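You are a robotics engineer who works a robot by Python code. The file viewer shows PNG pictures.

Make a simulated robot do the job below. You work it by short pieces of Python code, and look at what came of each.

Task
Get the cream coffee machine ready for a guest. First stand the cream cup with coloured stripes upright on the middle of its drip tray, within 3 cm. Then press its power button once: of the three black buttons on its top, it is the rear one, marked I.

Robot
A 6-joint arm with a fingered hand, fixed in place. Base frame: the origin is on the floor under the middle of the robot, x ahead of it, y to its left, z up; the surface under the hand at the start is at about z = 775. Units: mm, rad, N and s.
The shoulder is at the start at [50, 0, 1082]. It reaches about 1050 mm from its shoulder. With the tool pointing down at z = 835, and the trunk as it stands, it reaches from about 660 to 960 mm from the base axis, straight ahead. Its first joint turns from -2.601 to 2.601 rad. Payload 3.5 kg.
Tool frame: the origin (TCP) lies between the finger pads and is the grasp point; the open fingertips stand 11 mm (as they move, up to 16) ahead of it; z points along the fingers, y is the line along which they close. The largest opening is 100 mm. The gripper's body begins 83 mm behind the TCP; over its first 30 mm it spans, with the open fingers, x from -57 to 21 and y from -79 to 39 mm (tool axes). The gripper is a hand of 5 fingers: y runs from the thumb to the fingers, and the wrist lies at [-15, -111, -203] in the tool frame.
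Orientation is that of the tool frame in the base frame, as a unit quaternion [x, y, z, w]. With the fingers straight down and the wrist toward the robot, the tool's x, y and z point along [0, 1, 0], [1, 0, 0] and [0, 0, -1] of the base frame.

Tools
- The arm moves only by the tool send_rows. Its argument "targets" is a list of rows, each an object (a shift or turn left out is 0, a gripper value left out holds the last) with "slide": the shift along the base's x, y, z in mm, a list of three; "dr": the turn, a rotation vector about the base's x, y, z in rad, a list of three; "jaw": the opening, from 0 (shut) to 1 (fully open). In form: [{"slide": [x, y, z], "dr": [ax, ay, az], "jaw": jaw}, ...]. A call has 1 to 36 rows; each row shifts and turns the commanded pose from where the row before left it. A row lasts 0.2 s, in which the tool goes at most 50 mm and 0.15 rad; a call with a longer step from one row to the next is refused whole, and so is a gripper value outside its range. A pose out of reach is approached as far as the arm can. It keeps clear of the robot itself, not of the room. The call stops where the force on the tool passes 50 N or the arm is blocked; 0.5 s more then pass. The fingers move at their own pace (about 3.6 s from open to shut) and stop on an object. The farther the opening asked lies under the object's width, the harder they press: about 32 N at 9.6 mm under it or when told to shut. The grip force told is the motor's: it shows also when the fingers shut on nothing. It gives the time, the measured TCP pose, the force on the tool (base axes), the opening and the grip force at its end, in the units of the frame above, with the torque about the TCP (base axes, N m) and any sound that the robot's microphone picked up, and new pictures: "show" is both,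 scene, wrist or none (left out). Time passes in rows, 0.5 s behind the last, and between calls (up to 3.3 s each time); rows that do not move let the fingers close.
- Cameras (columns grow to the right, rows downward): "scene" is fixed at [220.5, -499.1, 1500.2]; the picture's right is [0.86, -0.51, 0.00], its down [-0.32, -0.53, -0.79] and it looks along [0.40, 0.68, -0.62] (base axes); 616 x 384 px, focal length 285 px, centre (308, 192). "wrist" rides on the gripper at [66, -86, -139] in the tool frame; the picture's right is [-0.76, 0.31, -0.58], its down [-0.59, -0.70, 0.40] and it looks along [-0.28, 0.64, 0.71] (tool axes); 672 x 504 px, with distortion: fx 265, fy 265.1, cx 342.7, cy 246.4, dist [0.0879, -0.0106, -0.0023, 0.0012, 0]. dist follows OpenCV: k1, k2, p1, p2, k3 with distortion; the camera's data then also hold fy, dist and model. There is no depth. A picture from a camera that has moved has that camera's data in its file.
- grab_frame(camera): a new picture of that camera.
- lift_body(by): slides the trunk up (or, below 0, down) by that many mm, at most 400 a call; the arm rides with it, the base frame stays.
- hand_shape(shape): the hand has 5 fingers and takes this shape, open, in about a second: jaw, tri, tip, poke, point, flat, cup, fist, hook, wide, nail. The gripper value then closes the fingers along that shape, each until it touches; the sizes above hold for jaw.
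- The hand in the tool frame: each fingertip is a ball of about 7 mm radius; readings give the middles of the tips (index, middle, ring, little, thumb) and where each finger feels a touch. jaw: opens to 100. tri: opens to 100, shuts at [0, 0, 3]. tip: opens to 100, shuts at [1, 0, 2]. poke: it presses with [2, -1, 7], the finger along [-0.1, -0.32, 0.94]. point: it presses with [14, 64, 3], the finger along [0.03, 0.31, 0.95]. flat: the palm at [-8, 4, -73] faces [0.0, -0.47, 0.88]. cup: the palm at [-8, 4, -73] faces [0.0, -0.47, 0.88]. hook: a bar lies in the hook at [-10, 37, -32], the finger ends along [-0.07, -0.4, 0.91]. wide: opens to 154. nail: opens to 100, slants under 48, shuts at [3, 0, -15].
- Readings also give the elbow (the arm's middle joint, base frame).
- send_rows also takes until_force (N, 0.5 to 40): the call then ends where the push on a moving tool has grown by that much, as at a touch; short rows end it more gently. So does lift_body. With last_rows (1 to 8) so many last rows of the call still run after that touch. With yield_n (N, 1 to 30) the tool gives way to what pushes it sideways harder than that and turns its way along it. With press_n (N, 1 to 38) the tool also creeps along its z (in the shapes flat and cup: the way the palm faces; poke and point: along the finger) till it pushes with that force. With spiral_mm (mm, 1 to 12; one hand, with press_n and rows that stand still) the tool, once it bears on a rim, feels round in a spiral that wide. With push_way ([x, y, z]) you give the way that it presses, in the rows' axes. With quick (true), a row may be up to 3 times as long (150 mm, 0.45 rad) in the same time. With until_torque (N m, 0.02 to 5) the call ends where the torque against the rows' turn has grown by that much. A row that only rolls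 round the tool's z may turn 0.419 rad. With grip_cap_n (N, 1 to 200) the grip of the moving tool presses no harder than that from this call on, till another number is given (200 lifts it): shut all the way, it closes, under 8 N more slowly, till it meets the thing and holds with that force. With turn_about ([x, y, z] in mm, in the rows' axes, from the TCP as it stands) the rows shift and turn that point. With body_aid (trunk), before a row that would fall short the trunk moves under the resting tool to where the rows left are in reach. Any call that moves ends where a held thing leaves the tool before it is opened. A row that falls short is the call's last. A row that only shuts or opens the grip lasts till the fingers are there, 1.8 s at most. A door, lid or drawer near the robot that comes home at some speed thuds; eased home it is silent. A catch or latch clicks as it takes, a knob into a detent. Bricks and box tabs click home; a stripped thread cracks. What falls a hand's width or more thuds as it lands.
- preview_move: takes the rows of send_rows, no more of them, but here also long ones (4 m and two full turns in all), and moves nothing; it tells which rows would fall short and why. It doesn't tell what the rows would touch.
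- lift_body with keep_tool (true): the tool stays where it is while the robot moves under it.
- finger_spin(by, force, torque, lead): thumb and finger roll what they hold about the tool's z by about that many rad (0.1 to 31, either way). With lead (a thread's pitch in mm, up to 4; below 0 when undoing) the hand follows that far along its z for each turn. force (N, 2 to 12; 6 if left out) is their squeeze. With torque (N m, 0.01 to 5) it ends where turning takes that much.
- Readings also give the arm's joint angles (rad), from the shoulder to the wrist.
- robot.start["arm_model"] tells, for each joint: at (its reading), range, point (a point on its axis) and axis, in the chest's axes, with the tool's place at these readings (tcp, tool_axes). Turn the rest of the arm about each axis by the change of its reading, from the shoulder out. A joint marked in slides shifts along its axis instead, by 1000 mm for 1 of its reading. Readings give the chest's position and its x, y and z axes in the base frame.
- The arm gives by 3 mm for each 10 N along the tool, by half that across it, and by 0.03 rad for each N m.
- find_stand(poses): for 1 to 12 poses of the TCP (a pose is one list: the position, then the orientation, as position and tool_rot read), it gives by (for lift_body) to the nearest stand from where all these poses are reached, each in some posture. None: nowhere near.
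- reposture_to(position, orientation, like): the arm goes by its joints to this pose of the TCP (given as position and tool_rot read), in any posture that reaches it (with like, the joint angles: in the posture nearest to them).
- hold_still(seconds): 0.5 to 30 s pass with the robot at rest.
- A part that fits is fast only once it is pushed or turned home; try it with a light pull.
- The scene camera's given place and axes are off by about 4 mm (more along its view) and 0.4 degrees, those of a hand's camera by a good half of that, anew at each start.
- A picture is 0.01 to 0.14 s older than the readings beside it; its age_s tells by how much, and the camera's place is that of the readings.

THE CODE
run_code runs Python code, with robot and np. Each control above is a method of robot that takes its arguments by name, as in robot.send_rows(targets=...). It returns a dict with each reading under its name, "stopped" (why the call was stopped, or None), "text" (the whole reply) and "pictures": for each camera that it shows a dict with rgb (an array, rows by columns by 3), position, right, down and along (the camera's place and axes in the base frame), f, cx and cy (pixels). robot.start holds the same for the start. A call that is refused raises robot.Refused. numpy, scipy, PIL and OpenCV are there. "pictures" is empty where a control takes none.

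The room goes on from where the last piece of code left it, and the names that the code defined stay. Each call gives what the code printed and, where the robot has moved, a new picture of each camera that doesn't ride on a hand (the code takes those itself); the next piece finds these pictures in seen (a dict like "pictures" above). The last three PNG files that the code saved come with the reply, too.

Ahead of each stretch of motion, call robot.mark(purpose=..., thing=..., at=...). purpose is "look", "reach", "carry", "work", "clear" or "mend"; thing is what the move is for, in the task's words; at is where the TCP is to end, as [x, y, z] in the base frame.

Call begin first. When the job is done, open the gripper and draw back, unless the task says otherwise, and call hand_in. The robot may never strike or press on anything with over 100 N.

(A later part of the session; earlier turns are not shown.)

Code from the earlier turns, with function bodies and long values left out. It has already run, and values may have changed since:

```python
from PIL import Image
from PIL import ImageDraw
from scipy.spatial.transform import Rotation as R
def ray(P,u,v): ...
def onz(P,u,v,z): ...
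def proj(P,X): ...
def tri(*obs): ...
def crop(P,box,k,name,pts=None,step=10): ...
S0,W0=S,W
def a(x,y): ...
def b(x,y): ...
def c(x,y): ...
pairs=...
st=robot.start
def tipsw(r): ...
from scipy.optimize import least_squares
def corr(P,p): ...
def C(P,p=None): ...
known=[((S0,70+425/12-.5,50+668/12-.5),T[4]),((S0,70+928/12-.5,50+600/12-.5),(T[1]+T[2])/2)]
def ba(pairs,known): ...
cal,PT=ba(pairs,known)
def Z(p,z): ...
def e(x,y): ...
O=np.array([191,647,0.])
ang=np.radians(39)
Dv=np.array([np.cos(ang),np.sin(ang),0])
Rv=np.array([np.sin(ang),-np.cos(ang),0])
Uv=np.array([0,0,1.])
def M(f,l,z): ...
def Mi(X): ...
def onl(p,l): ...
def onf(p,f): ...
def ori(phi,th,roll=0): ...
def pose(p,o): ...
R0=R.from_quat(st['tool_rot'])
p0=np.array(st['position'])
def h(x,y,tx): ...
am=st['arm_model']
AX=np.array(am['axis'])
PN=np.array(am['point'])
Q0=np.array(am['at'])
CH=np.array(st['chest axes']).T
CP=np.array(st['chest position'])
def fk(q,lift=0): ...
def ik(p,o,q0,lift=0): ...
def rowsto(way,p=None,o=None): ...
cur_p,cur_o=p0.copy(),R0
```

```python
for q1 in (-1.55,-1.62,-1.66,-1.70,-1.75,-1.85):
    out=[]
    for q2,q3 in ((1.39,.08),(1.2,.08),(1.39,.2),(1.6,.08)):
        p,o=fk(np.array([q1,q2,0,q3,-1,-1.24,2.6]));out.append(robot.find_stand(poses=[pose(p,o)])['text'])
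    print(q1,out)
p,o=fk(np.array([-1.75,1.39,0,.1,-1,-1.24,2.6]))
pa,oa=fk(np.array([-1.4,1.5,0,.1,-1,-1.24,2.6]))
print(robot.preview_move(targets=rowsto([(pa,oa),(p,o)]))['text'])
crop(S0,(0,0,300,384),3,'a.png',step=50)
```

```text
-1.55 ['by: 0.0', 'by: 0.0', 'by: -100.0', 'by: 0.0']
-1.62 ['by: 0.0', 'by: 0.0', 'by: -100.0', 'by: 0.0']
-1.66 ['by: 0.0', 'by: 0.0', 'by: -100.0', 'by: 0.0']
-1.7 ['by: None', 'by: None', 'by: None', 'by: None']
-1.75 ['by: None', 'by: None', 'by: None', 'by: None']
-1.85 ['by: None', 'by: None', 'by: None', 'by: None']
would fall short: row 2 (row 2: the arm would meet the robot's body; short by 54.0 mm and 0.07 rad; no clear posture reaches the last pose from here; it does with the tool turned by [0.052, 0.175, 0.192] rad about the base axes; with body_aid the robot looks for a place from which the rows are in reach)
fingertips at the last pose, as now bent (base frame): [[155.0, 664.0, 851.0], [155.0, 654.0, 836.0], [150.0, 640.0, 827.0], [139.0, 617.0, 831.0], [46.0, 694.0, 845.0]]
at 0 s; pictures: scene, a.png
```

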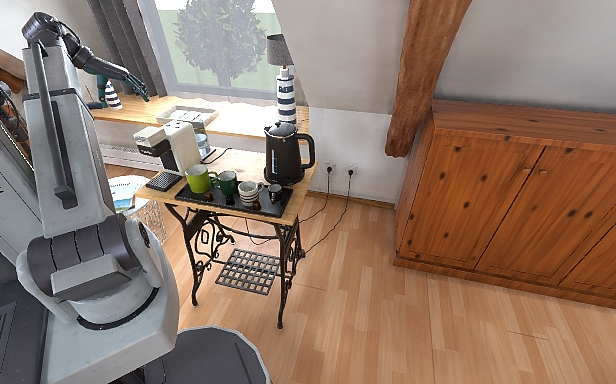

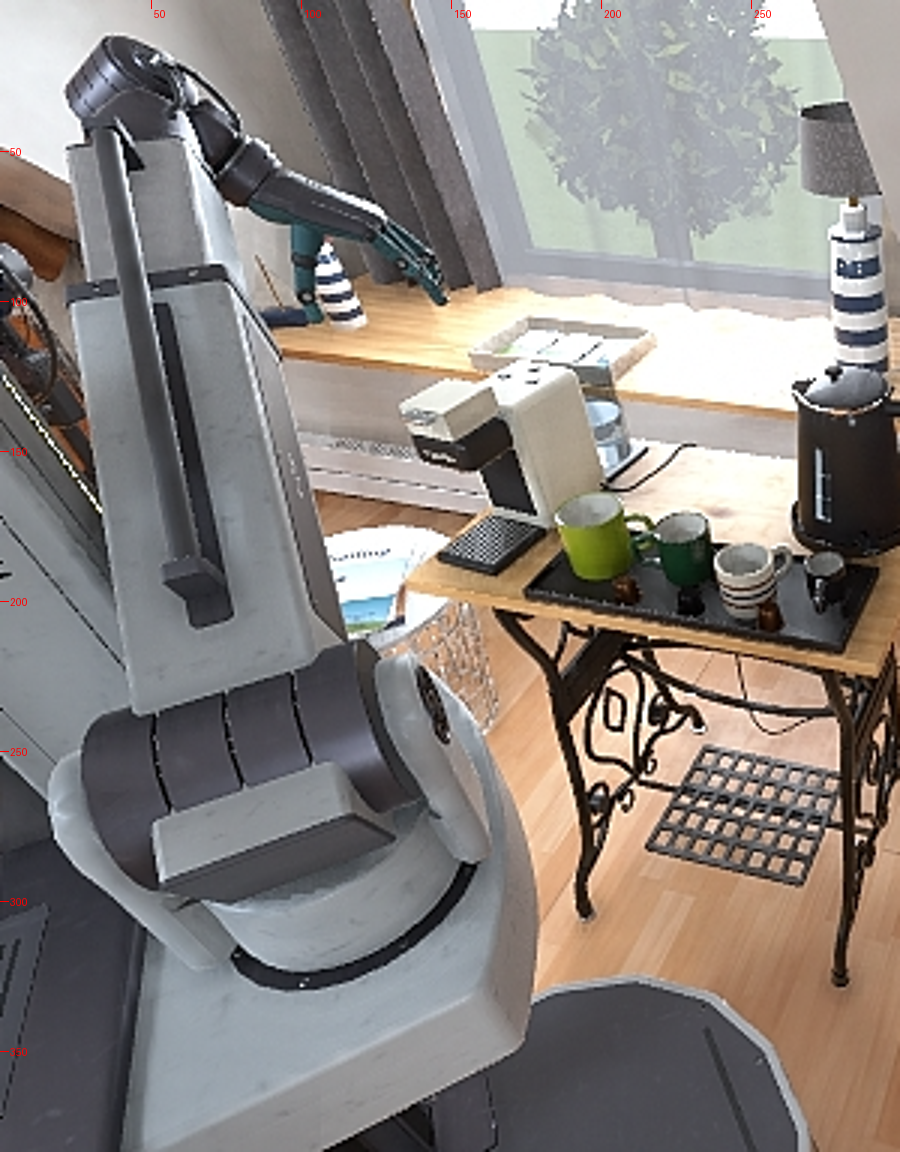

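```python
def seg(p,q,r0,r1,n=4): return [list(np.array(p)*(1-t)+np.array(q)*t)+[r0*(1-t)+r1*t] for t in np.linspace(0,1,n)]
def hand(op):
    d=(100-op)/2;dz=min(4,d*.3);H={}
    for nm,x,y,z,mx in (('idx',6,56,0,10),('mid',-11,57,4,-9),('ring',-28,58,0,-28),('lit',-43,54,-21,-47)):
        pip=[(x+mx)/2,y-4-d*.3,z*.4-40];dip=[x,y+2-d*.65,z*.7-19+dz*.7]
        H[nm]=seg([mx,25,-72],pip,12,9)+seg(pip,dip,9,8.5)+seg(dip,[x,y-d,z+dz],8.5,7.5)
    H['th']=seg([0,-33,-80],[0,-47+d*.3,-55],17,14)+seg([0,-47+d*.3,-55],[0,-59+d*.75,-18],13,10)+seg([0,-59+d*.75,-18],[0,-58+d,3+dz],10,9)
    H['palm']=sum([seg([x,18,-81],[x*.7-5,-45,-115],15,18,6) for x in (7,-10,-27,-43)],[])
    H['wrist']=seg([-15,-111,-203],[-15,-63,-139],48,32)
    H['cam']=[[66,-86,-139,25]]
    return {k:np.array(v,float) for k,v in H.items()}
def dcyl(X,cx,cy,r,z1):
    a_=np.hypot(X[:,0]-cx,X[:,1]-cy)-r;b_=X[:,2]-z1
    return np.hypot(np.maximum(a_,0),np.maximum(b_,0))+np.minimum(np.maximum(a_,b_),0)
def dbox(X,lo,hi):
    Y=np.stack([(X-O)@Dv,(X-O)@Rv,X[:,2]],1);q=np.maximum(np.array(lo)-Y,Y-np.array(hi))
    return np.linalg.norm(np.maximum(q,0),axis=1)+np.minimum(q.max(1),0)
CY={'dg':(410,451,35,851),'lime':(314,532,43,865),'small':(546,300,26,838),'c3':(463,302,15,804),'c2':(387,376,15,804),'c1':(323,443,15,804),'kettle':(640,410,85,1010)}
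BX={'head':([-30,-48,919],[55,45,1006]),'lever':([-43,-24,990],[-20,20,1004]),'body':([51,-60,775],[190,56,972]),'spout':([-14,-14,900],[14,14,925])}
def clear(p,o,op,n=4):
    res=[]
    for k,v in hand(op).items():
        X=o.apply(v[:,:3])+p
        for nm,cy in CY.items(): res.append((round(float((dcyl(X,*cy)-v[:,3]).min())),k,nm))
        for nm,bx in BX.items(): res.append((round(float((dbox(X,*bx)-v[:,3]).min())),k,nm))
    return sorted(res)[:n]
print('kettle',Z(b(705,130),790),Z(b(960,305),780),Z((S0,304,171),790))
for th in (30,35,40,45):
    for ph in (-5,5,15):
        o=ori(ph,th);p=np.array([460,354,830.])
        print(th,ph,[ik(p,o,Q0,L)[[3,5,6]].round(2).tolist() for L in (-100,0,120)],clear(p,o,92,3))
    for ph in (75,85,95):
        o=ori(ph,th);p=M(-6,0,846)
        print('   place',th,ph,[ik(p,o,Q0,L)[[0,3]].round(2).tolist() for L in (0,120)],clear(p,o,84))
```

```text
kettle [579.  494.1 790. ] [616.3 363.5 780. ] [729.8 397.2 790. ]
30 -5 [[0.06, -1.84, 3.06], [0.08, -1.75, 3.22], [0.13, -1.66, 3.39]] [(-2, 'ring', 'c3'), (0, 'th', 'dg'), (6, 'mid', 'c3')]
30 5 [[0.02, -1.68, 2.99], [0.04, -1.6, 3.17], [0.09, -1.51, 3.35]] [(-6, 'ring', 'c3'), (5, 'th', 'dg'), (6, 'mid', 'c3')]
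30 15 [[-0.01, -1.51, 2.93], [0.01, -1.43, 3.12], [0.06, -1.36, 3.32]] [(-6, 'ring', 'c3'), (6, 'lit', 'c3'), (6, 'mid', 'c3')]
   place 30 75 [[-1.61, 0.04], [-1.61, 0.08]] [(17, 'idx', 'body'), (19, 'idx', 'head'), (19, 'palm', 'head'), (21, 'mid', 'body')]
   place 30 85 [[-1.55, 0.01], [-1.55, 0.06]] [(11, 'idx', 'body'), (14, 'mid', 'body'), (17, 'palm', 'head'), (19, 'idx', 'head')]
   place 30 95 [[-1.48, -0.0], [-1.48, 0.05]] [(7, 'idx', 'body'), (9, 'mid', 'body'), (15, 'ring', 'body'), (18, 'palm', 'head')]
35 -5 [[0.06, -1.84, 2.99], [0.08, -1.75, 3.15], [0.12, -1.65, 3.31]] [(1, 'ring', 'c3'), (2, 'th', 'dg'), (7, 'mid', 'c3')]
35 5 [[0.03, -1.7, 2.91], [0.04, -1.6, 3.08], [0.09, -1.5, 3.26]] [(-5, 'ring', 'c3'), (5, 'th', 'dg'), (7, 'mid', 'c3')]
35 15 [[-0.01, -1.53, 2.84], [0.01, -1.44, 3.02], [0.06, -1.35, 3.22]] [(-5, 'ring', 'c3'), (6, 'th', 'dg'), (7, 'mid', 'c3')]
   place 35 75 [[-1.6, 0.04], [-1.6, 0.08]] [(12, 'palm', 'head'), (13, 'idx', 'head'), (17, 'idx', 'body'), (22, 'mid', 'body')]
   place 35 85 [[-1.55, 0.02], [-1.55, 0.06]] [(10, 'palm', 'head'), (11, 'idx', 'body'), (14, 'idx', 'head'), (15, 'mid', 'body')]
   place 35 95 [[-1.48, -0.0], [-1.48, 0.05]] [(7, 'idx', 'body'), (9, 'mid', 'body'), (10, 'palm', 'head'), (15, 'idx', 'head')]
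40 -5 [[0.06, -1.86, 2.93], [0.08, -1.76, 3.08], [0.12, -1.64, 3.24]] [(3, 'ring', 'c3'), (4, 'th', 'dg'), (7, 'mid', 'c3')]
40 5 [[0.03, -1.71, 2.84], [0.05, -1.61, 3.0], [0.09, -1.5, 3.17]] [(-4, 'ring', 'c3'), (6, 'th', 'dg'), (7, 'mid', 'c3')]
40 15 [[-0.01, -1.56, 2.75], [0.01, -1.46, 2.92], [0.06, -1.35, 3.12]] [(-4, 'ring', 'c3'), (7, 'mid', 'c3'), (7, 'th', 'dg')]
   place 40 75 [[-1.6, 0.05], [-1.6, 0.08]] [(5, 'palm', 'head'), (7, 'idx', 'head'), (17, 'idx', 'body'), (22, 'mid', 'body')]
   place 40 85 [[-1.55, 0.02], [-1.55, 0.06]] [(3, 'palm', 'head'), (8, 'idx', 'head'), (11, 'idx', 'body'), (16, 'mid', 'body')]
   place 40 95 [[-1.49, 0.01], [-1.49, 0.05]] [(2, 'palm', 'head'), (7, 'idx', 'body'), (9, 'idx', 'head'), (10, 'mid', 'body')]
45 -5 [[0.07, -1.87, 2.86], [0.08, -1.76, 3.01], [0.12, -1.64, 3.16]] [(5, 'ring', 'c3'), (7, 'mid', 'c3'), (7, 'th', 'dg')]
45 5 [[0.03, -1.74, 2.76], [0.05, -1.63, 2.92], [0.09, -1.5, 3.08]] [(-2, 'ring', 'c3'), (6, 'th', 'dg'), (7, 'mid', 'c3')]
45 15 [[0.0, -1.59, 2.66], [0.02, -1.48, 2.83], [0.06, -1.36, 3.01]] [(-2, 'ring', 'c3'), (7, 'mid', 'c3'), (7, 'th', 'dg')]
   place 45 75 [[-1.59, 0.05], [-1.59, 0.09]] [(-2, 'palm', 'head'), (3, 'idx', 'head'), (16, 'idx', 'body'), (19, 'mid', 'head')]
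   place 45 85 [[-1.55, 0.03], [-1.55, 0.07]] [(-3, 'palm', 'head'), (4, 'idx', 'head'), (11, 'idx', 'body'), (17, 'mid', 'body')]
   place 45 95 [[-1.49, 0.01], [-1.49, 0.05]] [(-5, 'palm', 'head'), (4, 'idx', 'head'), (6, 'idx', 'body'), (11, 'mid', 'body')]
at 0 s; pictures: none, as the robot has not moved
```

```python
from scipy.interpolate import CubicSpline,PchipInterpolator
from scipy.spatial.transform import RotationSpline
def path(way,vmax=40,wmax=.12,ease=True):
    P=np.array([cur_p]+[w_[0] for w_ in way],float);Os=R.concatenate([cur_o]+[w_[1] for w_ in way])
    L=[max(np.linalg.norm(P[i+1]-P[i])/vmax,(Os[i+1]*Os[i].inv()).magnitude()/wmax)*(way[i][2] if len(way[i])>2 else 1) for i in range(len(way))]
    t=np.r_[0,np.cumsum(L)];fp=PchipInterpolator(t,P);fo=RotationSpline(t,Os)
    n=max(2,int(np.ceil(t[-1]+(2.5 if ease else 0))));i=np.arange(n)
    v=np.minimum(1,np.minimum(i+1,n-i)/3.5) if ease else np.ones(n)
    s_=np.cumsum(v)/v.sum()*t[-1]
    return [(fp(x),fo(x)) for x in s_]
def check(ps,op=100,q=None,lift=0,every=1):
    q=np.array(last['joint angles']) if q is None else q
    for i,(p,o) in enumerate(ps):
        q=ik(p,o,q,lift)
        if i%every==0 or i==len(ps)-1: print(i,p.round(),q[[0,1,3,4,5,6]].round(2),clear(p,o,op,2))
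    rows=rowsto(ps);print(len(rows),max(np.linalg.norm(r['slide']) for r in rows),max(np.linalg.norm(r['dr']) for r in rows))
    print(robot.preview_move(targets=rows)['text'])
def go(ps,jaws=None,**kw):
    global cur_p,cur_o,last
    rows=rowsto(ps)
    if jaws is not None:
        for r,j in zip(rows,np.broadcast_to(jaws,len(rows))): r['jaw']=float(j)
    last=robot.send_rows(targets=rows,**kw);print(last['text'])
    if last['stopped']: cur_p,cur_o=np.array(last['position']),R.from_quat(last['tool_rot'])
    else: cur_p,cur_o=np.array(ps[-1][0],float),ps[-1][1]
    return last
last=st
def camat(p,o):
    Q=dict(W0);d=o*R0.inv()
    for k in ('right','down','along'): Q[k]=d.apply(W0[k])
    Q['position']=d.apply(W0['position']-p0)+p;return Q
w1=(np.array([365,372,965.]),ori(2,45,6))
print(proj(camat(*w1),[[460,354,843],[463,302,804],[546,300,838],[410,451,851],[520,360,835]]).round())
ps=path([w1]);check(ps)
```

```text
[[277. 338.]
 [303. 320.]
 [245. 289.]
 [260. 467.]
 [232. 333.]]
0 [ 180.  551. 1159.] [-1.54  2.05  0.13 -0.72 -1.94  1.27] [(155, 'idx', 'head'), (157, 'mid', 'head')]
1 [ 187.  544. 1151.] [-1.54  2.03  0.12 -0.75 -1.93  1.33] [(148, 'th', 'lever'), (151, 'th', 'head')]
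2 [ 198.  533. 1139.] [-1.54  2.01  0.1  -0.79 -1.93  1.41] [(135, 'th', 'lever'), (137, 'th', 'head')]
3 [ 212.  520. 1125.] [-1.53  1.99  0.09 -0.83 -1.93  1.5 ] [(121, 'th', 'head'), (123, 'th', 'lever')]
4 [ 225.  508. 1112.] [-1.52  1.96  0.08 -0.87 -1.93  1.6 ] [(107, 'th', 'head'), (113, 'th', 'lever')]
5 [ 238.  495. 1098.] [-1.51  1.93  0.06 -0.91 -1.94  1.71] [(98, 'th', 'head'), (108, 'th', 'lever')]
6 [ 251.  482. 1084.] [-1.49  1.89  0.05 -0.94 -1.94  1.81] [(93, 'th', 'head'), (108, 'th', 'lever')]
7 [ 264.  470. 1071.] [-1.47  1.86  0.05 -0.96 -1.95  1.92] [(94, 'th', 'head'), (113, 'th', 'lever')]
8 [ 277.  457. 1057.] [-1.46  1.82  0.04 -0.99 -1.96  2.03] [(101, 'th', 'head'), (123, 'th', 'lever')]
9 [ 290.  444. 1043.] [-1.43  1.78  0.03 -1.   -1.97  2.14] [(113, 'th', 'head'), (135, 'th', 'lever')]
10 [ 303.  432. 1030.] [-1.41  1.75  0.03 -1.01 -1.98  2.25] [(125, 'th', 'head'), (142, 'th', 'lime')]
11 [ 316.  419. 1016.] [-1.38  1.71  0.03 -1.02 -1.99  2.36] [(129, 'th', 'lime'), (132, 'wrist', 'head')]
12 [ 329.  406. 1002.] [-1.35  1.67  0.03 -1.01 -2.    2.48] [(117, 'wrist', 'head'), (118, 'th', 'lime')]
13 [343. 394. 988.] [-1.32  1.64  0.03 -1.01 -2.01  2.59] [(101, 'wrist', 'head'), (109, 'wrist', 'lever')]
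14 [354. 383. 977.] [-1.29  1.61  0.03 -1.   -2.01  2.69] [(90, 'wrist', 'head'), (101, 'wrist', 'lever')]
15 [361. 376. 969.] [-1.27  1.59  0.03 -0.99 -2.02  2.75] [(84, 'wrist', 'head'), (98, 'wrist', 'lever')]
16 [365. 372. 965.] [-1.26  1.58  0.04 -0.99 -2.02  2.79] [(82, 'wrist', 'head'), (97, 'wrist', 'lever')]
17 22.787813167953527 0.11428501727767919
every row is in reach
fingertips at the last pose, as now bent (base frame): [[372.0, 316.0, 976.0], [363.0, 313.0, 962.0], [349.0, 311.0, 953.0], [323.0, 314.0, 956.0], [366.0, 428.0, 958.0]]
at 0 s; pictures: scene
```

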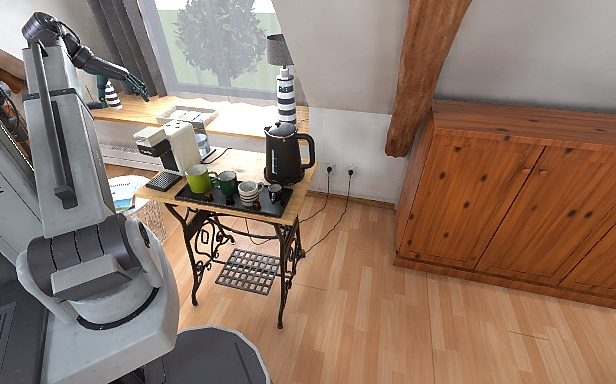

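```python
w1=(np.array([388,368,945.]),ori(5,43,6))
ps=path([w1]);check(ps,every=4)
assert 'every row is in reach' in robot.preview_move(targets=rowsto(ps))['text']
robot.mark(purpose='reach',thing='cream cup with coloured stripes',at=[460,354,830])
r=go(ps,show='both');W1=r['pictures']['wrist'];S1=r['pictures']['scene'];r1=r
crop(W1,(0,0,672,504),2,'a.png',step=50)
crop(W1,(190,240,390,504),5,'b.png')
```

```text
0 [ 181.  551. 1158.] [-1.54  2.05  0.12 -0.72 -1.93  1.27] [(155, 'idx', 'head'), (156, 'mid', 'head')]
4 [ 235.  503. 1102.] [-1.5   1.94  0.07 -0.88 -1.9   1.63] [(100, 'th', 'head'), (109, 'th', 'lever')]
8 [ 298.  447. 1038.] [-1.42  1.78  0.02 -1.   -1.89  2.09] [(114, 'th', 'head'), (137, 'th', 'lever')]
12 [361. 392. 973.] [-1.3   1.6   0.02 -1.03 -1.91  2.58] [(96, 'wrist', 'head'), (99, 'th', 'lime')]
15 [388. 368. 945.] [-1.23  1.53  0.03 -1.02 -1.91  2.79] [(77, 'th', 'dg'), (82, 'wrist', 'head')]
16 26.549427455869942 0.12040916264501676
every row is in reach
fingertips at the last pose, as now bent (base frame): [[398.0, 313.0, 956.0], [390.0, 309.0, 941.0], [375.0, 307.0, 932.0], [350.0, 309.0, 935.0], [386.0, 424.0, 938.0]]
time: 4.4
position: [387.8, 368.9, 946.5]
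tool_rot: [0.913, 0.065, 0.401, 0.031]
wrist_force: [-0.2, 0.1, -0.3]
moment: [0.02, 0.04, 0.02]
opening: 100.0
grip_force: 0.1
shape: jaw
fingertips: [[7.0, 55.0, 0.4], [-11.9, 57.4, 3.7], [-27.8, 57.5, 0.3], [-42.6, 52.8, -21.4], [0.2, -57.8, 2.9]]
joint angles: [-1.225, 1.531, 0.0, 0.024, -1.025, -1.902, 2.782]
elbow: [184.0, 380.7, 1065.4]
joints allow a turn about the tool's z of: [0.175, -0.349]
trunk travel left (down, up): [-577.0, 133.0]
chest position: [-1.3, 1.8, 1081.4]
chest axes: [[1.0, 0.0, 0.0014], [0.0, 1.0, -0.0017], [-0.0014, 0.0017, 1.0]]
at 4 s; pictures: scene, a.png, b.png
```

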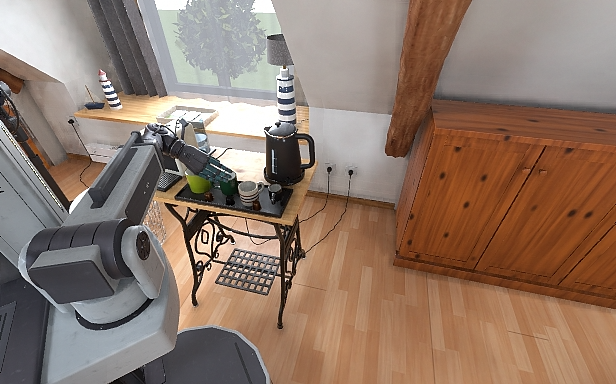

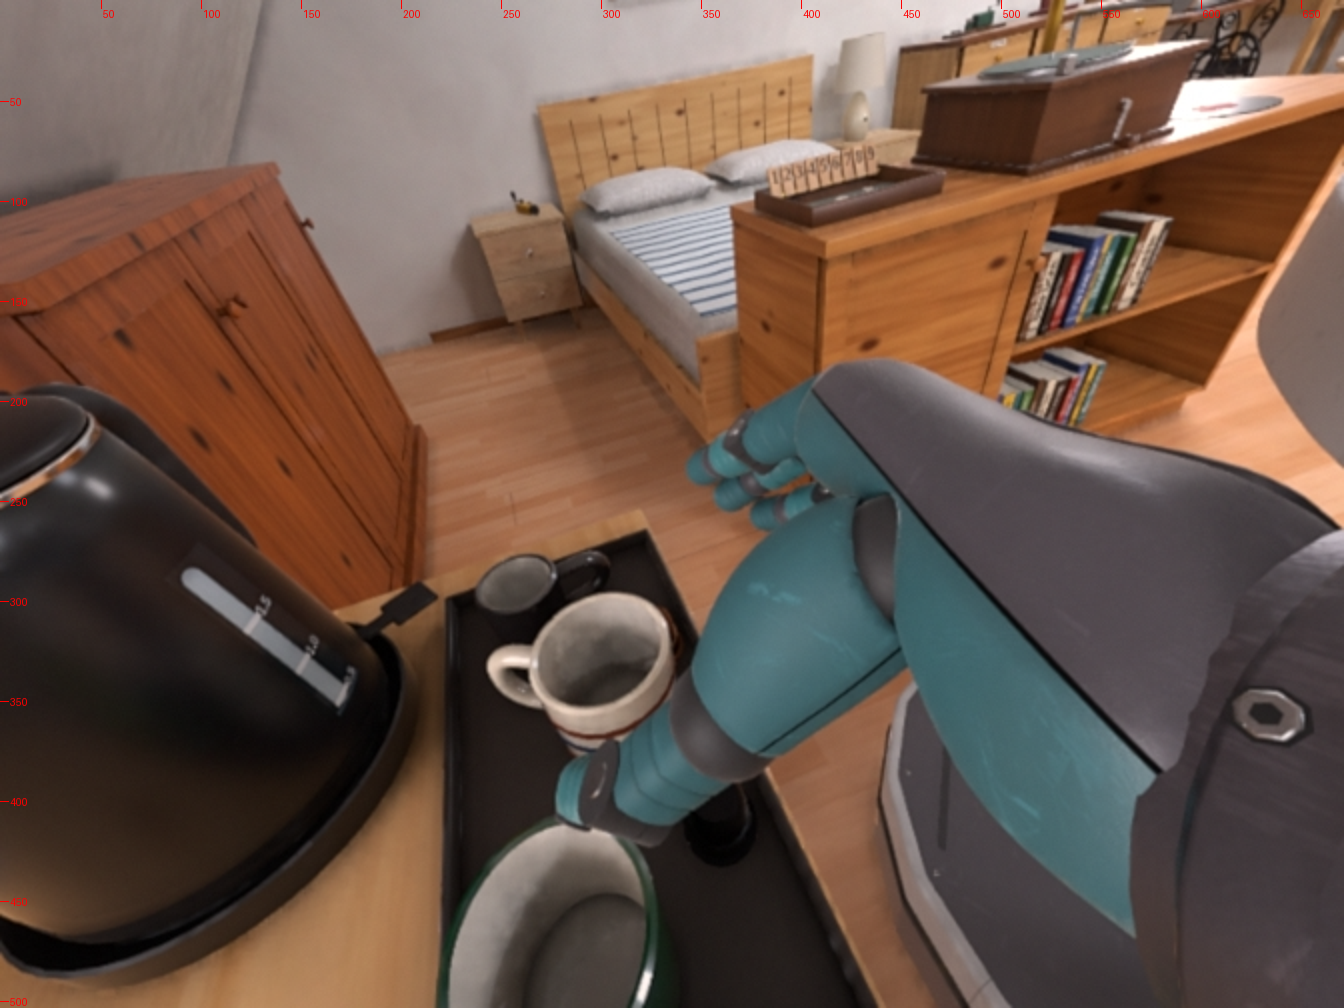

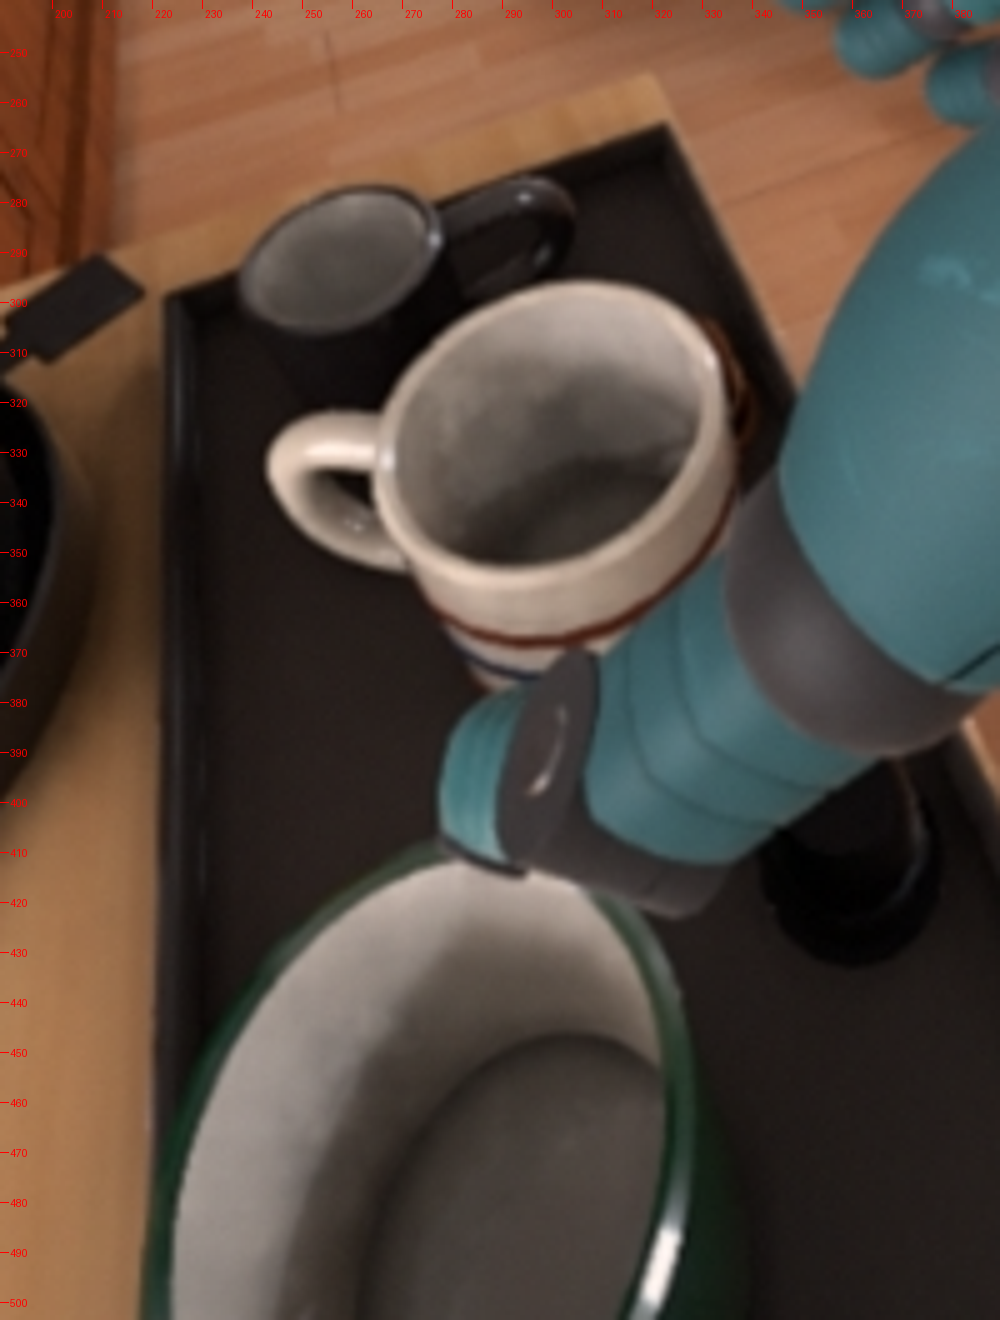

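```python
def g(x,y): return (W1,190+x/5-.5,240+y/5-.5)
pairs.pop('handle',None);pairs.pop('green',None);pairs.pop('dgreen',None)
pairs['trayFR']=(g(667,122),b(914,668));pairs['trayRR']=(g(165,296),b(1057,350));pairs['tableFR']=(g(652,72),b(1050,742))
circ={'cup':([460,354,843,35],[g(*p) for p in [(385,470),(405,390),(460,330),(530,292),(600,285),(670,310),(712,365),(708,440),(660,515),(590,563),(510,577),(440,558),(398,520)]]+[e(*p) for p in [(558,440),(580,375),(650,340),(720,358),(778,418),(570,520),(625,620)]]+[b(*p) for p in [(402,325),(440,280),(525,257),(595,272),(625,315),(590,360),(505,383),(430,368)]]),
'dg':([410,451,851,34],[g(*p) for p in [(158,1230),(190,1070),(290,940),(410,862),(620,915),(675,1030),(678,1170),(650,1290)]]+[e(*p) for p in [(62,320),(100,235),(190,207),(300,255),(375,390),(350,520),(265,570),(150,515),(80,420)]]+[b(*p) for p in [(165,205),(200,155),(290,130),(360,155),(365,200),(310,240),(230,250),(175,230)]]),
'small':([546,300,838,24],[g(*p) for p in [(243,280),(290,215),(370,188),(432,225),(405,290),(330,330),(270,322)]]+[b(*p) for p in [(762,335),(800,295),(860,287),(914,320),(885,365),(830,383),(780,367)]])}
def ba2(pairs,known,circ,sr=1.0):
    keys=list(pairs);ck=list(circ)
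    X0=np.array([tri(*pairs[k])[0] for k in keys]);C0=np.array([circ[k][0] for k in ck],float)
    def f(q):
        p=q[:12];X=q[12:12+X0.size].reshape(-1,3);Cc=q[12+X0.size:].reshape(-1,4);r=[p[:3]/.007,p[3:6]/4,p[6:9]/.004,p[9:12]/2.2];cc={}
        def G(P):
            if id(P) not in cc: cc[id(P)]=C(P,p)
            return cc[id(P)]
        for k,x in zip(keys,X):
            for P,u,v in pairs[k]: r.append((proj(G(P),x)[0]-[u,v])/(0.8 if 'dist' in P else .5))
        for (P,u,v),x in known: r.append((proj(G(P),x)[0]-[u,v])/1.0)
        for k,x in zip(ck,Cc):
            r.append([(np.linalg.norm(onz(G(P),u,v,x[2])[:2]-x[:2])-x[3])/(1.5 if 'dist' in P else 3.5) for P,u,v in circ[k][1]])
        return np.concatenate(r)
    o=least_squares(f,np.r_[cal,X0.ravel(),C0.ravel()],x_scale=np.r_[[.005]*3,[3]*3,[.005]*3,[3]*3,np.ones(X0.size+C0.size)*3],loss='soft_l1')
    sd=np.sqrt(np.diag(np.linalg.inv(o.jac.T@o.jac)))
    print('cost',o.cost,'sd',sd[12+X0.size:].round(1))
    return o.x[:12],dict(zip(keys,o.x[12:12+X0.size].reshape(-1,3))),dict(zip(ck,o.x[12+X0.size:].reshape(-1,4)))
cal,PT,CC=ba2(pairs,known,circ)
print(cal.round(4))
for k in PT: print(k,PT[k].round(1),Mi(PT[k]))
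for k in CC: print(k,CC[k].round(1))
def ring(x,y,z,r,n=24): t=np.linspace(0,2*np.pi,n,endpoint=False);return np.stack([x+r*np.cos(t),y+r*np.sin(t),z+0*t],1)
cx,cy,cz,cr=CC['cup']
print('handle',[Z(g(x,y),cz-dz) for x,y,dz in ((375,440,7),(320,440,5),(268,465,14))])
for z in (800,804,808): print('c3 top',Z(b(608,503),z),'c1',Z(b(38,405),z),Z(c(1018,817),z))
for z in (776,780): print('c3 base',Z(b(622,610),z),Z(b(682,565),z),Z(g(752,400),z),'c2 base',Z(g(850,965),z),Z(g(940,870),z),Z(g(762,880),z))
crop(C(S1),(205,160,305,230),12,'a.png',pts=np.r_[ring(cx,cy,cz,cr+2),ring(cx,cy,779,28),tipsw(r1)])
crop(C(S1),(130,110,250,210),10,'b.png',pts=tipsw(r1))
```

```text
cost 10.488180824020255 sd [1.8 1.4 2.2 0.5 1.8 1.2 2.2 0.5 2.2 1.7 2.3 0.6]
[-1.3400e-02 -5.0000e-03  2.4000e-03 -4.7670e-01  1.6840e+00  7.2400e-02
 -6.0000e-04  6.2000e-03  1.0000e-04  1.2479e+00  1.8810e+00  5.9240e-01]
I [318.8 750.3 975.5] [1.643e+02 1.000e-01 9.755e+02]
S [278.2 748.1 976.3] [131.4 -23.7 976.3]
L [308.2 711.  976. ] [131.4  24.  976. ]
tableFL [ 70.7 636.9 770.5] [-99.9 -67.8 770.5]
dripFL [117.3 650.6 790.6] [-55.  -49.2 790.6]
dripFR [179.9 572.6 789.9] [-55.4  50.9 789.9]
trayFL [204.6 511.2 788. ] [-74.9 114.1 788. ]
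lidFR [ 192.6  603.9 1006. ] [ -25.9   34.5 1006. ]
lidRR [ 252.6  652.1 1004.1] [  51.1   34.8 1004.1]
lidFL [ 148.8  656.1 1006.7] [ -27.1  -33.7 1006.7]
knot [493.  567.7 776.8] [184.8 251.6 776.8]
caps1 [321.3 437.9 804.3] [-30.3 244.5 804.3]
trayFR [515.5 198.7 788.5] [-30.  552.6 788.5]
trayRR [625.4 311.4 790.1] [126.4 534.2 790.1]
tableFR [542.6 163.2 774.1] [-31.2 597.3 774.1]
cup [454.8 343.  851.4  34.2]
dg [409.7 446.1 854.   34.1]
small [546.  308.3 831.4  24.2]
handle [array([492.2, 356.6, 844.4]), array([502.2, 361.4, 846.4]), array([516.2, 366.2, 837.4])]
c3 top [462.4 304.6 800. ] c1 [322.3 446.1 800. ] [323.5 436.3 800. ]
c3 top [461. 300. 804.] c1 [321.7 440.7 804. ] [321.6 437.8 804. ]
c3 top [459.6 295.4 808. ] c1 [321.2 435.3 808. ] [319.8 439.3 808. ]
c3 base [454.6 282.  776. ] [479.2 291.9 776. ] [448.9 279.9 776. ] c2 base [378.7 387.9 776. ] [367.7 366.7 776. ] [400.  381.6 776. ]
c3 base [453.3 277.7 780. ] [477.8 287.5 780. ] [447.2 282.4 780. ] c2 base [378.  388.9 780. ] [367.1 368.  780. ] [399.  382.7 780. ]
at 4 s; pictures: a.png, b.png
```

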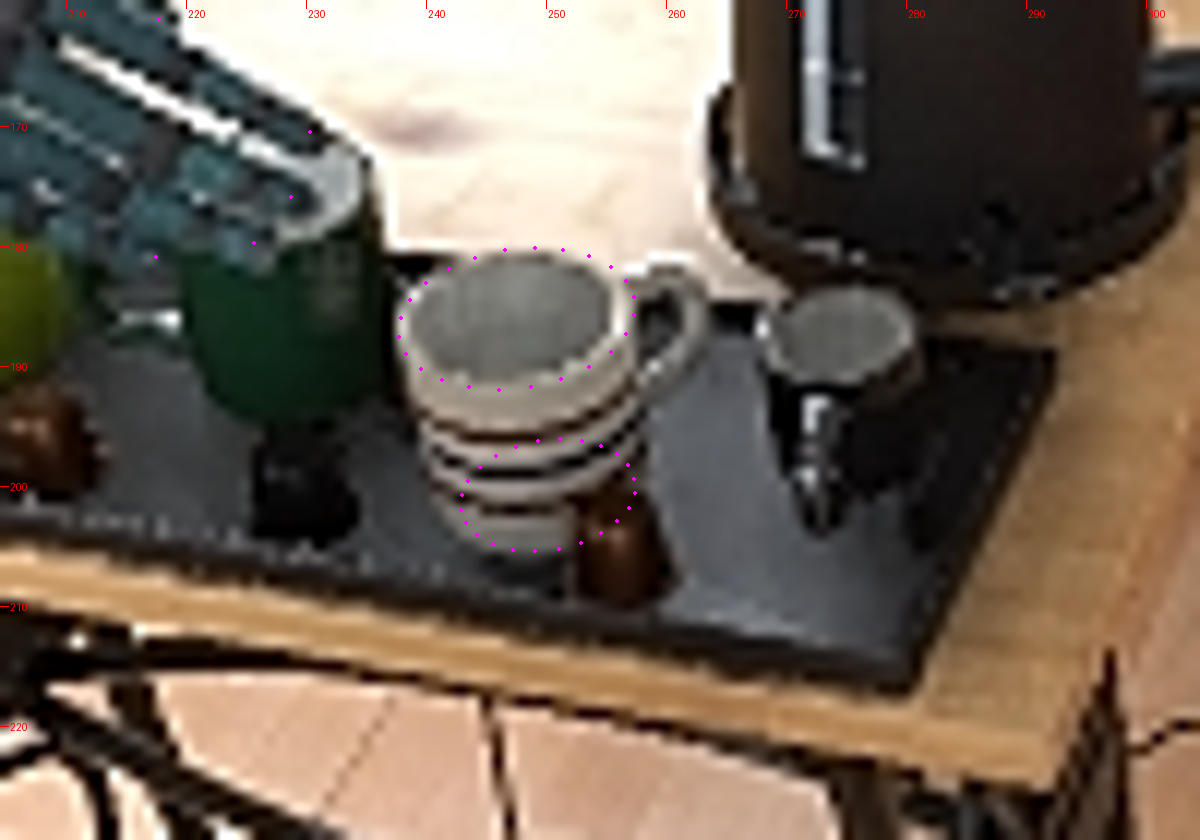

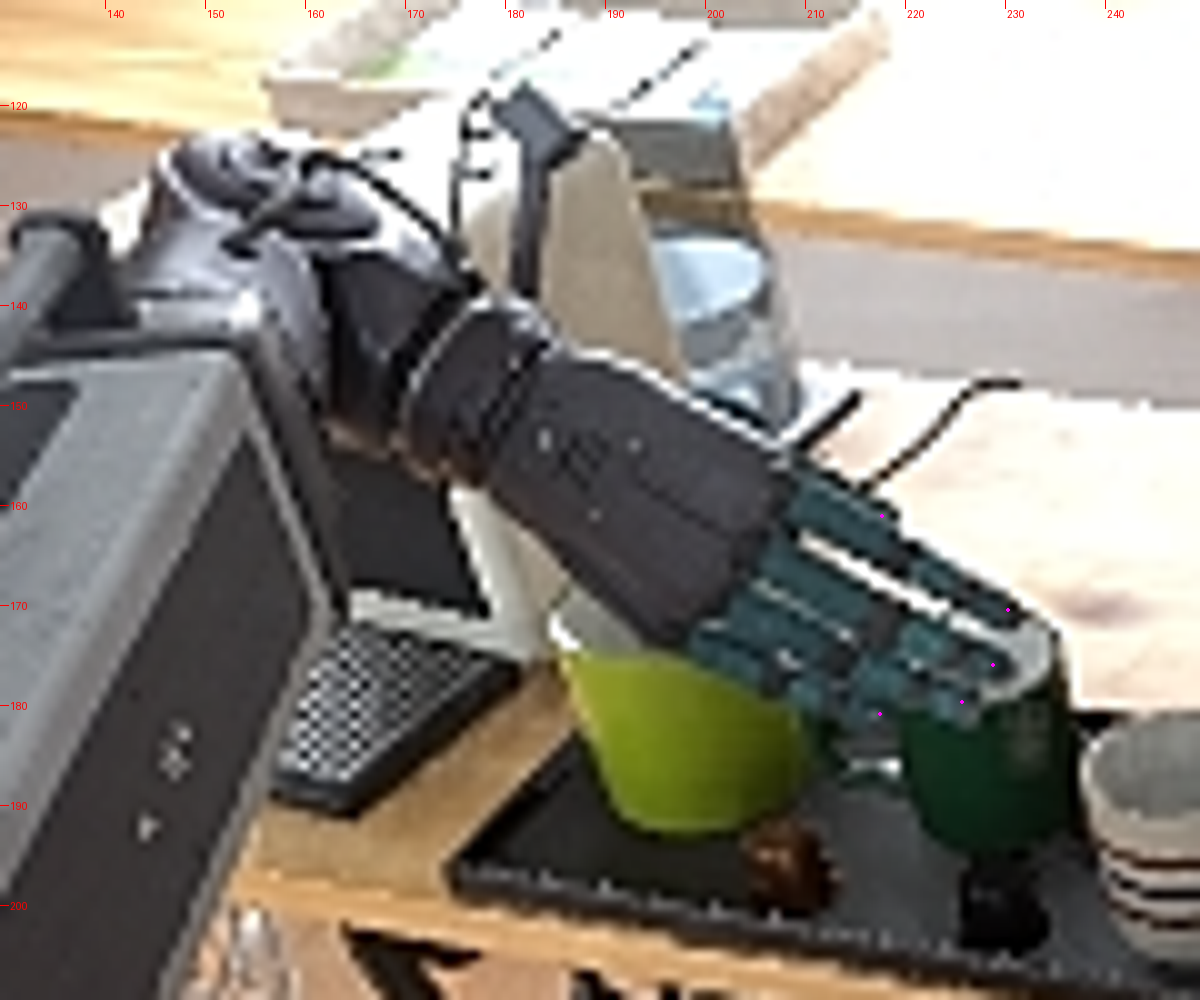

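```python
O=np.array([188.5,643.7,0.])
CY={'dg':(410,446,36.5,855),'lime':(312,527,44,868),'small':(546,307,27,833),'c3':(460,296,14,807),'c2':(384,372,15,807),'c1':(321,438,15,807),'kettle':(650,440,88,1010)}
BX={'head':([-30,-46,920],[55,46,1007]),'lever':([-43,-22,990],[-20,22,1005]),'body':([50,-60,775],[190,58,974]),'spout':([-14,-14,900],[14,14,925])}
qq=np.array(last['joint angles'])
for th,ro in ((36,6),(38,6),(36,8),(38,8),(40,6)):
    for ph in (0,5,10):
        o=ori(ph,th,ro);p=np.array([455,343,837.])
        print(th,ro,ph,ik(p,o,qq)[[3,5,6]].round(3),clear(p,o,94,3))
    for ph in (70,78):
        o=ori(ph,th,ro);p=M(-6,0,853)
        print('   place',ph,ik(p,o,qq)[[0,3]].round(3),clear(p,o,84))
```

```text
36 6 0 [ 0.061 -1.739  3.038] [(4, 'th', 'dg'), (8, 'ring', 'c3'), (16, 'mid', 'c3')]
36 6 5 [ 0.043 -1.664  3.009] [(5, 'th', 'dg'), (6, 'ring', 'c3'), (16, 'mid', 'c3')]
36 6 10 [ 0.025 -1.585  2.982] [(5, 'ring', 'c3'), (7, 'th', 'dg'), (16, 'mid', 'c3')]
   place 70 [-1.648  0.058] [(6, 'idx', 'head'), (10, 'palm', 'head'), (19, 'idx', 'body'), (24, 'mid', 'body')]
   place 78 [-1.614  0.034] [(3, 'idx', 'head'), (5, 'palm', 'head'), (14, 'idx', 'body'), (18, 'mid', 'body')]
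38 6 0 [ 0.061 -1.743  3.008] [(4, 'th', 'dg'), (9, 'ring', 'c3'), (17, 'mid', 'c3')]
38 6 5 [ 0.044 -1.669  2.977] [(6, 'th', 'dg'), (7, 'ring', 'c3'), (17, 'mid', 'c3')]
38 6 10 [ 0.026 -1.591  2.948] [(6, 'ring', 'c3'), (7, 'th', 'dg'), (17, 'mid', 'c3')]
   place 70 [-1.646  0.06 ] [(4, 'idx', 'head'), (8, 'palm', 'head'), (19, 'idx', 'body'), (21, 'mid', 'head')]
   place 78 [-1.613  0.037] [(1, 'idx', 'head'), (3, 'palm', 'head'), (14, 'idx', 'body'), (18, 'mid', 'body')]
36 8 0 [ 0.065 -1.757  3.019] [(3, 'th', 'dg'), (10, 'ring', 'c3'), (16, 'wrist', 'lime')]
36 8 5 [ 0.047 -1.682  2.992] [(5, 'th', 'dg'), (8, 'ring', 'c3'), (18, 'mid', 'c3')]
36 8 10 [ 0.029 -1.603  2.967] [(6, 'th', 'dg'), (7, 'ring', 'c3'), (18, 'mid', 'c3')]
   place 70 [-1.653  0.06 ] [(6, 'idx', 'head'), (11, 'palm', 'head'), (20, 'idx', 'body'), (23, 'mid', 'head')]
   place 78 [-1.62   0.036] [(3, 'idx', 'head'), (6, 'palm', 'head'), (15, 'idx', 'body'), (18, 'mid', 'body')]
38 8 0 [ 0.065 -1.762  2.99 ] [(3, 'th', 'dg'), (11, 'ring', 'c3'), (18, 'mid', 'c3')]
38 8 5 [ 0.048 -1.687  2.96 ] [(5, 'th', 'dg'), (9, 'ring', 'c3'), (18, 'mid', 'c3')]
38 8 10 [ 0.03  -1.609  2.933] [(6, 'th', 'dg'), (8, 'ring', 'c3'), (18, 'mid', 'c3')]
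   place 70 [-1.652  0.062] [(4, 'idx', 'head'), (9, 'palm', 'head'), (19, 'idx', 'body'), (21, 'mid', 'head')]
   place 78 [-1.62   0.038] [(1, 'idx', 'head'), (4, 'palm', 'head'), (15, 'idx', 'body'), (18, 'mid', 'body')]
40 6 0 [ 0.062 -1.748  2.979] [(4, 'th', 'dg'), (10, 'ring', 'c3'), (17, 'mid', 'c3')]
40 6 5 [ 0.045 -1.674  2.946] [(6, 'th', 'dg'), (8, 'ring', 'c3'), (17, 'mid', 'c3')]
40 6 10 [ 0.027 -1.597  2.914] [(7, 'ring', 'c3'), (7, 'th', 'dg'), (17, 'mid', 'c3')]
   place 70 [-1.644  0.062] [(1, 'idx', 'head'), (6, 'palm', 'head'), (19, 'idx', 'body'), (19, 'mid', 'head')]
   place 78 [-1.612  0.039] [(-1, 'idx', 'head'), (0, 'palm', 'head'), (14, 'idx', 'body'), (17, 'mid', 'head')]
at 4 s; pictures: none, as the robot has not moved
```

```python
def overlay(P,box,k,name,p,o,op,extra=None):
    P=C(P);x0,y0,x1,y1=box
    im=Image.fromarray(P['rgb']).crop(box).resize(((x1-x0)*k,(y1-y0)*k),Image.BICUBIC);d=ImageDraw.Draw(im)
    def pl(X,col): d.line([((u-x0+.5)*k,(v-y0+.5)*k) for u,v in proj(P,X)],fill=col)
    if p is not None:
      for nm,v in hand(op).items():
        if 'dist' in P and nm in('cam','wrist'): continue
        for s_ in v:
            X=o.apply(s_[:3])+p;n=X-P['position'];n/=np.linalg.norm(n);e1=np.cross(n,[0,0,1]);e1/=np.linalg.norm(e1);e2=np.cross(n,e1);t=np.linspace(0,6.283,25)
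            pl(X+s_[3]*(np.outer(np.cos(t),e1)+np.outer(np.sin(t),e2)),'yellow')
    for X in extra or []: pl(np.linspace(X[0],X[1],8),'magenta')
    im.save(name)
def edges(lo,hi):
    import itertools
    cs=list(itertools.product(*zip(lo,hi)));return [(M(*u),M(*v)) for u in cs for v in cs if u<v and sum(x!=y for x,y in zip(u,v))==1]
p1,o1=np.array(r1['position']),R.from_quat(r1['tool_rot'])
overlay(W1,(260,140,600,440),4,'a.png',p1,o1,100)
overlay(S1,(130,110,250,210),10,'b.png',p1,o1,100)
overlay(S0,(125,110,225,205),12,'c.png',None,None,100,edges([-30,-42,923],[51,42,968])+edges([-51,-50,776],[51,50,790]))
```

```text
at 4 s; pictures: a.png, b.png, c.png
```

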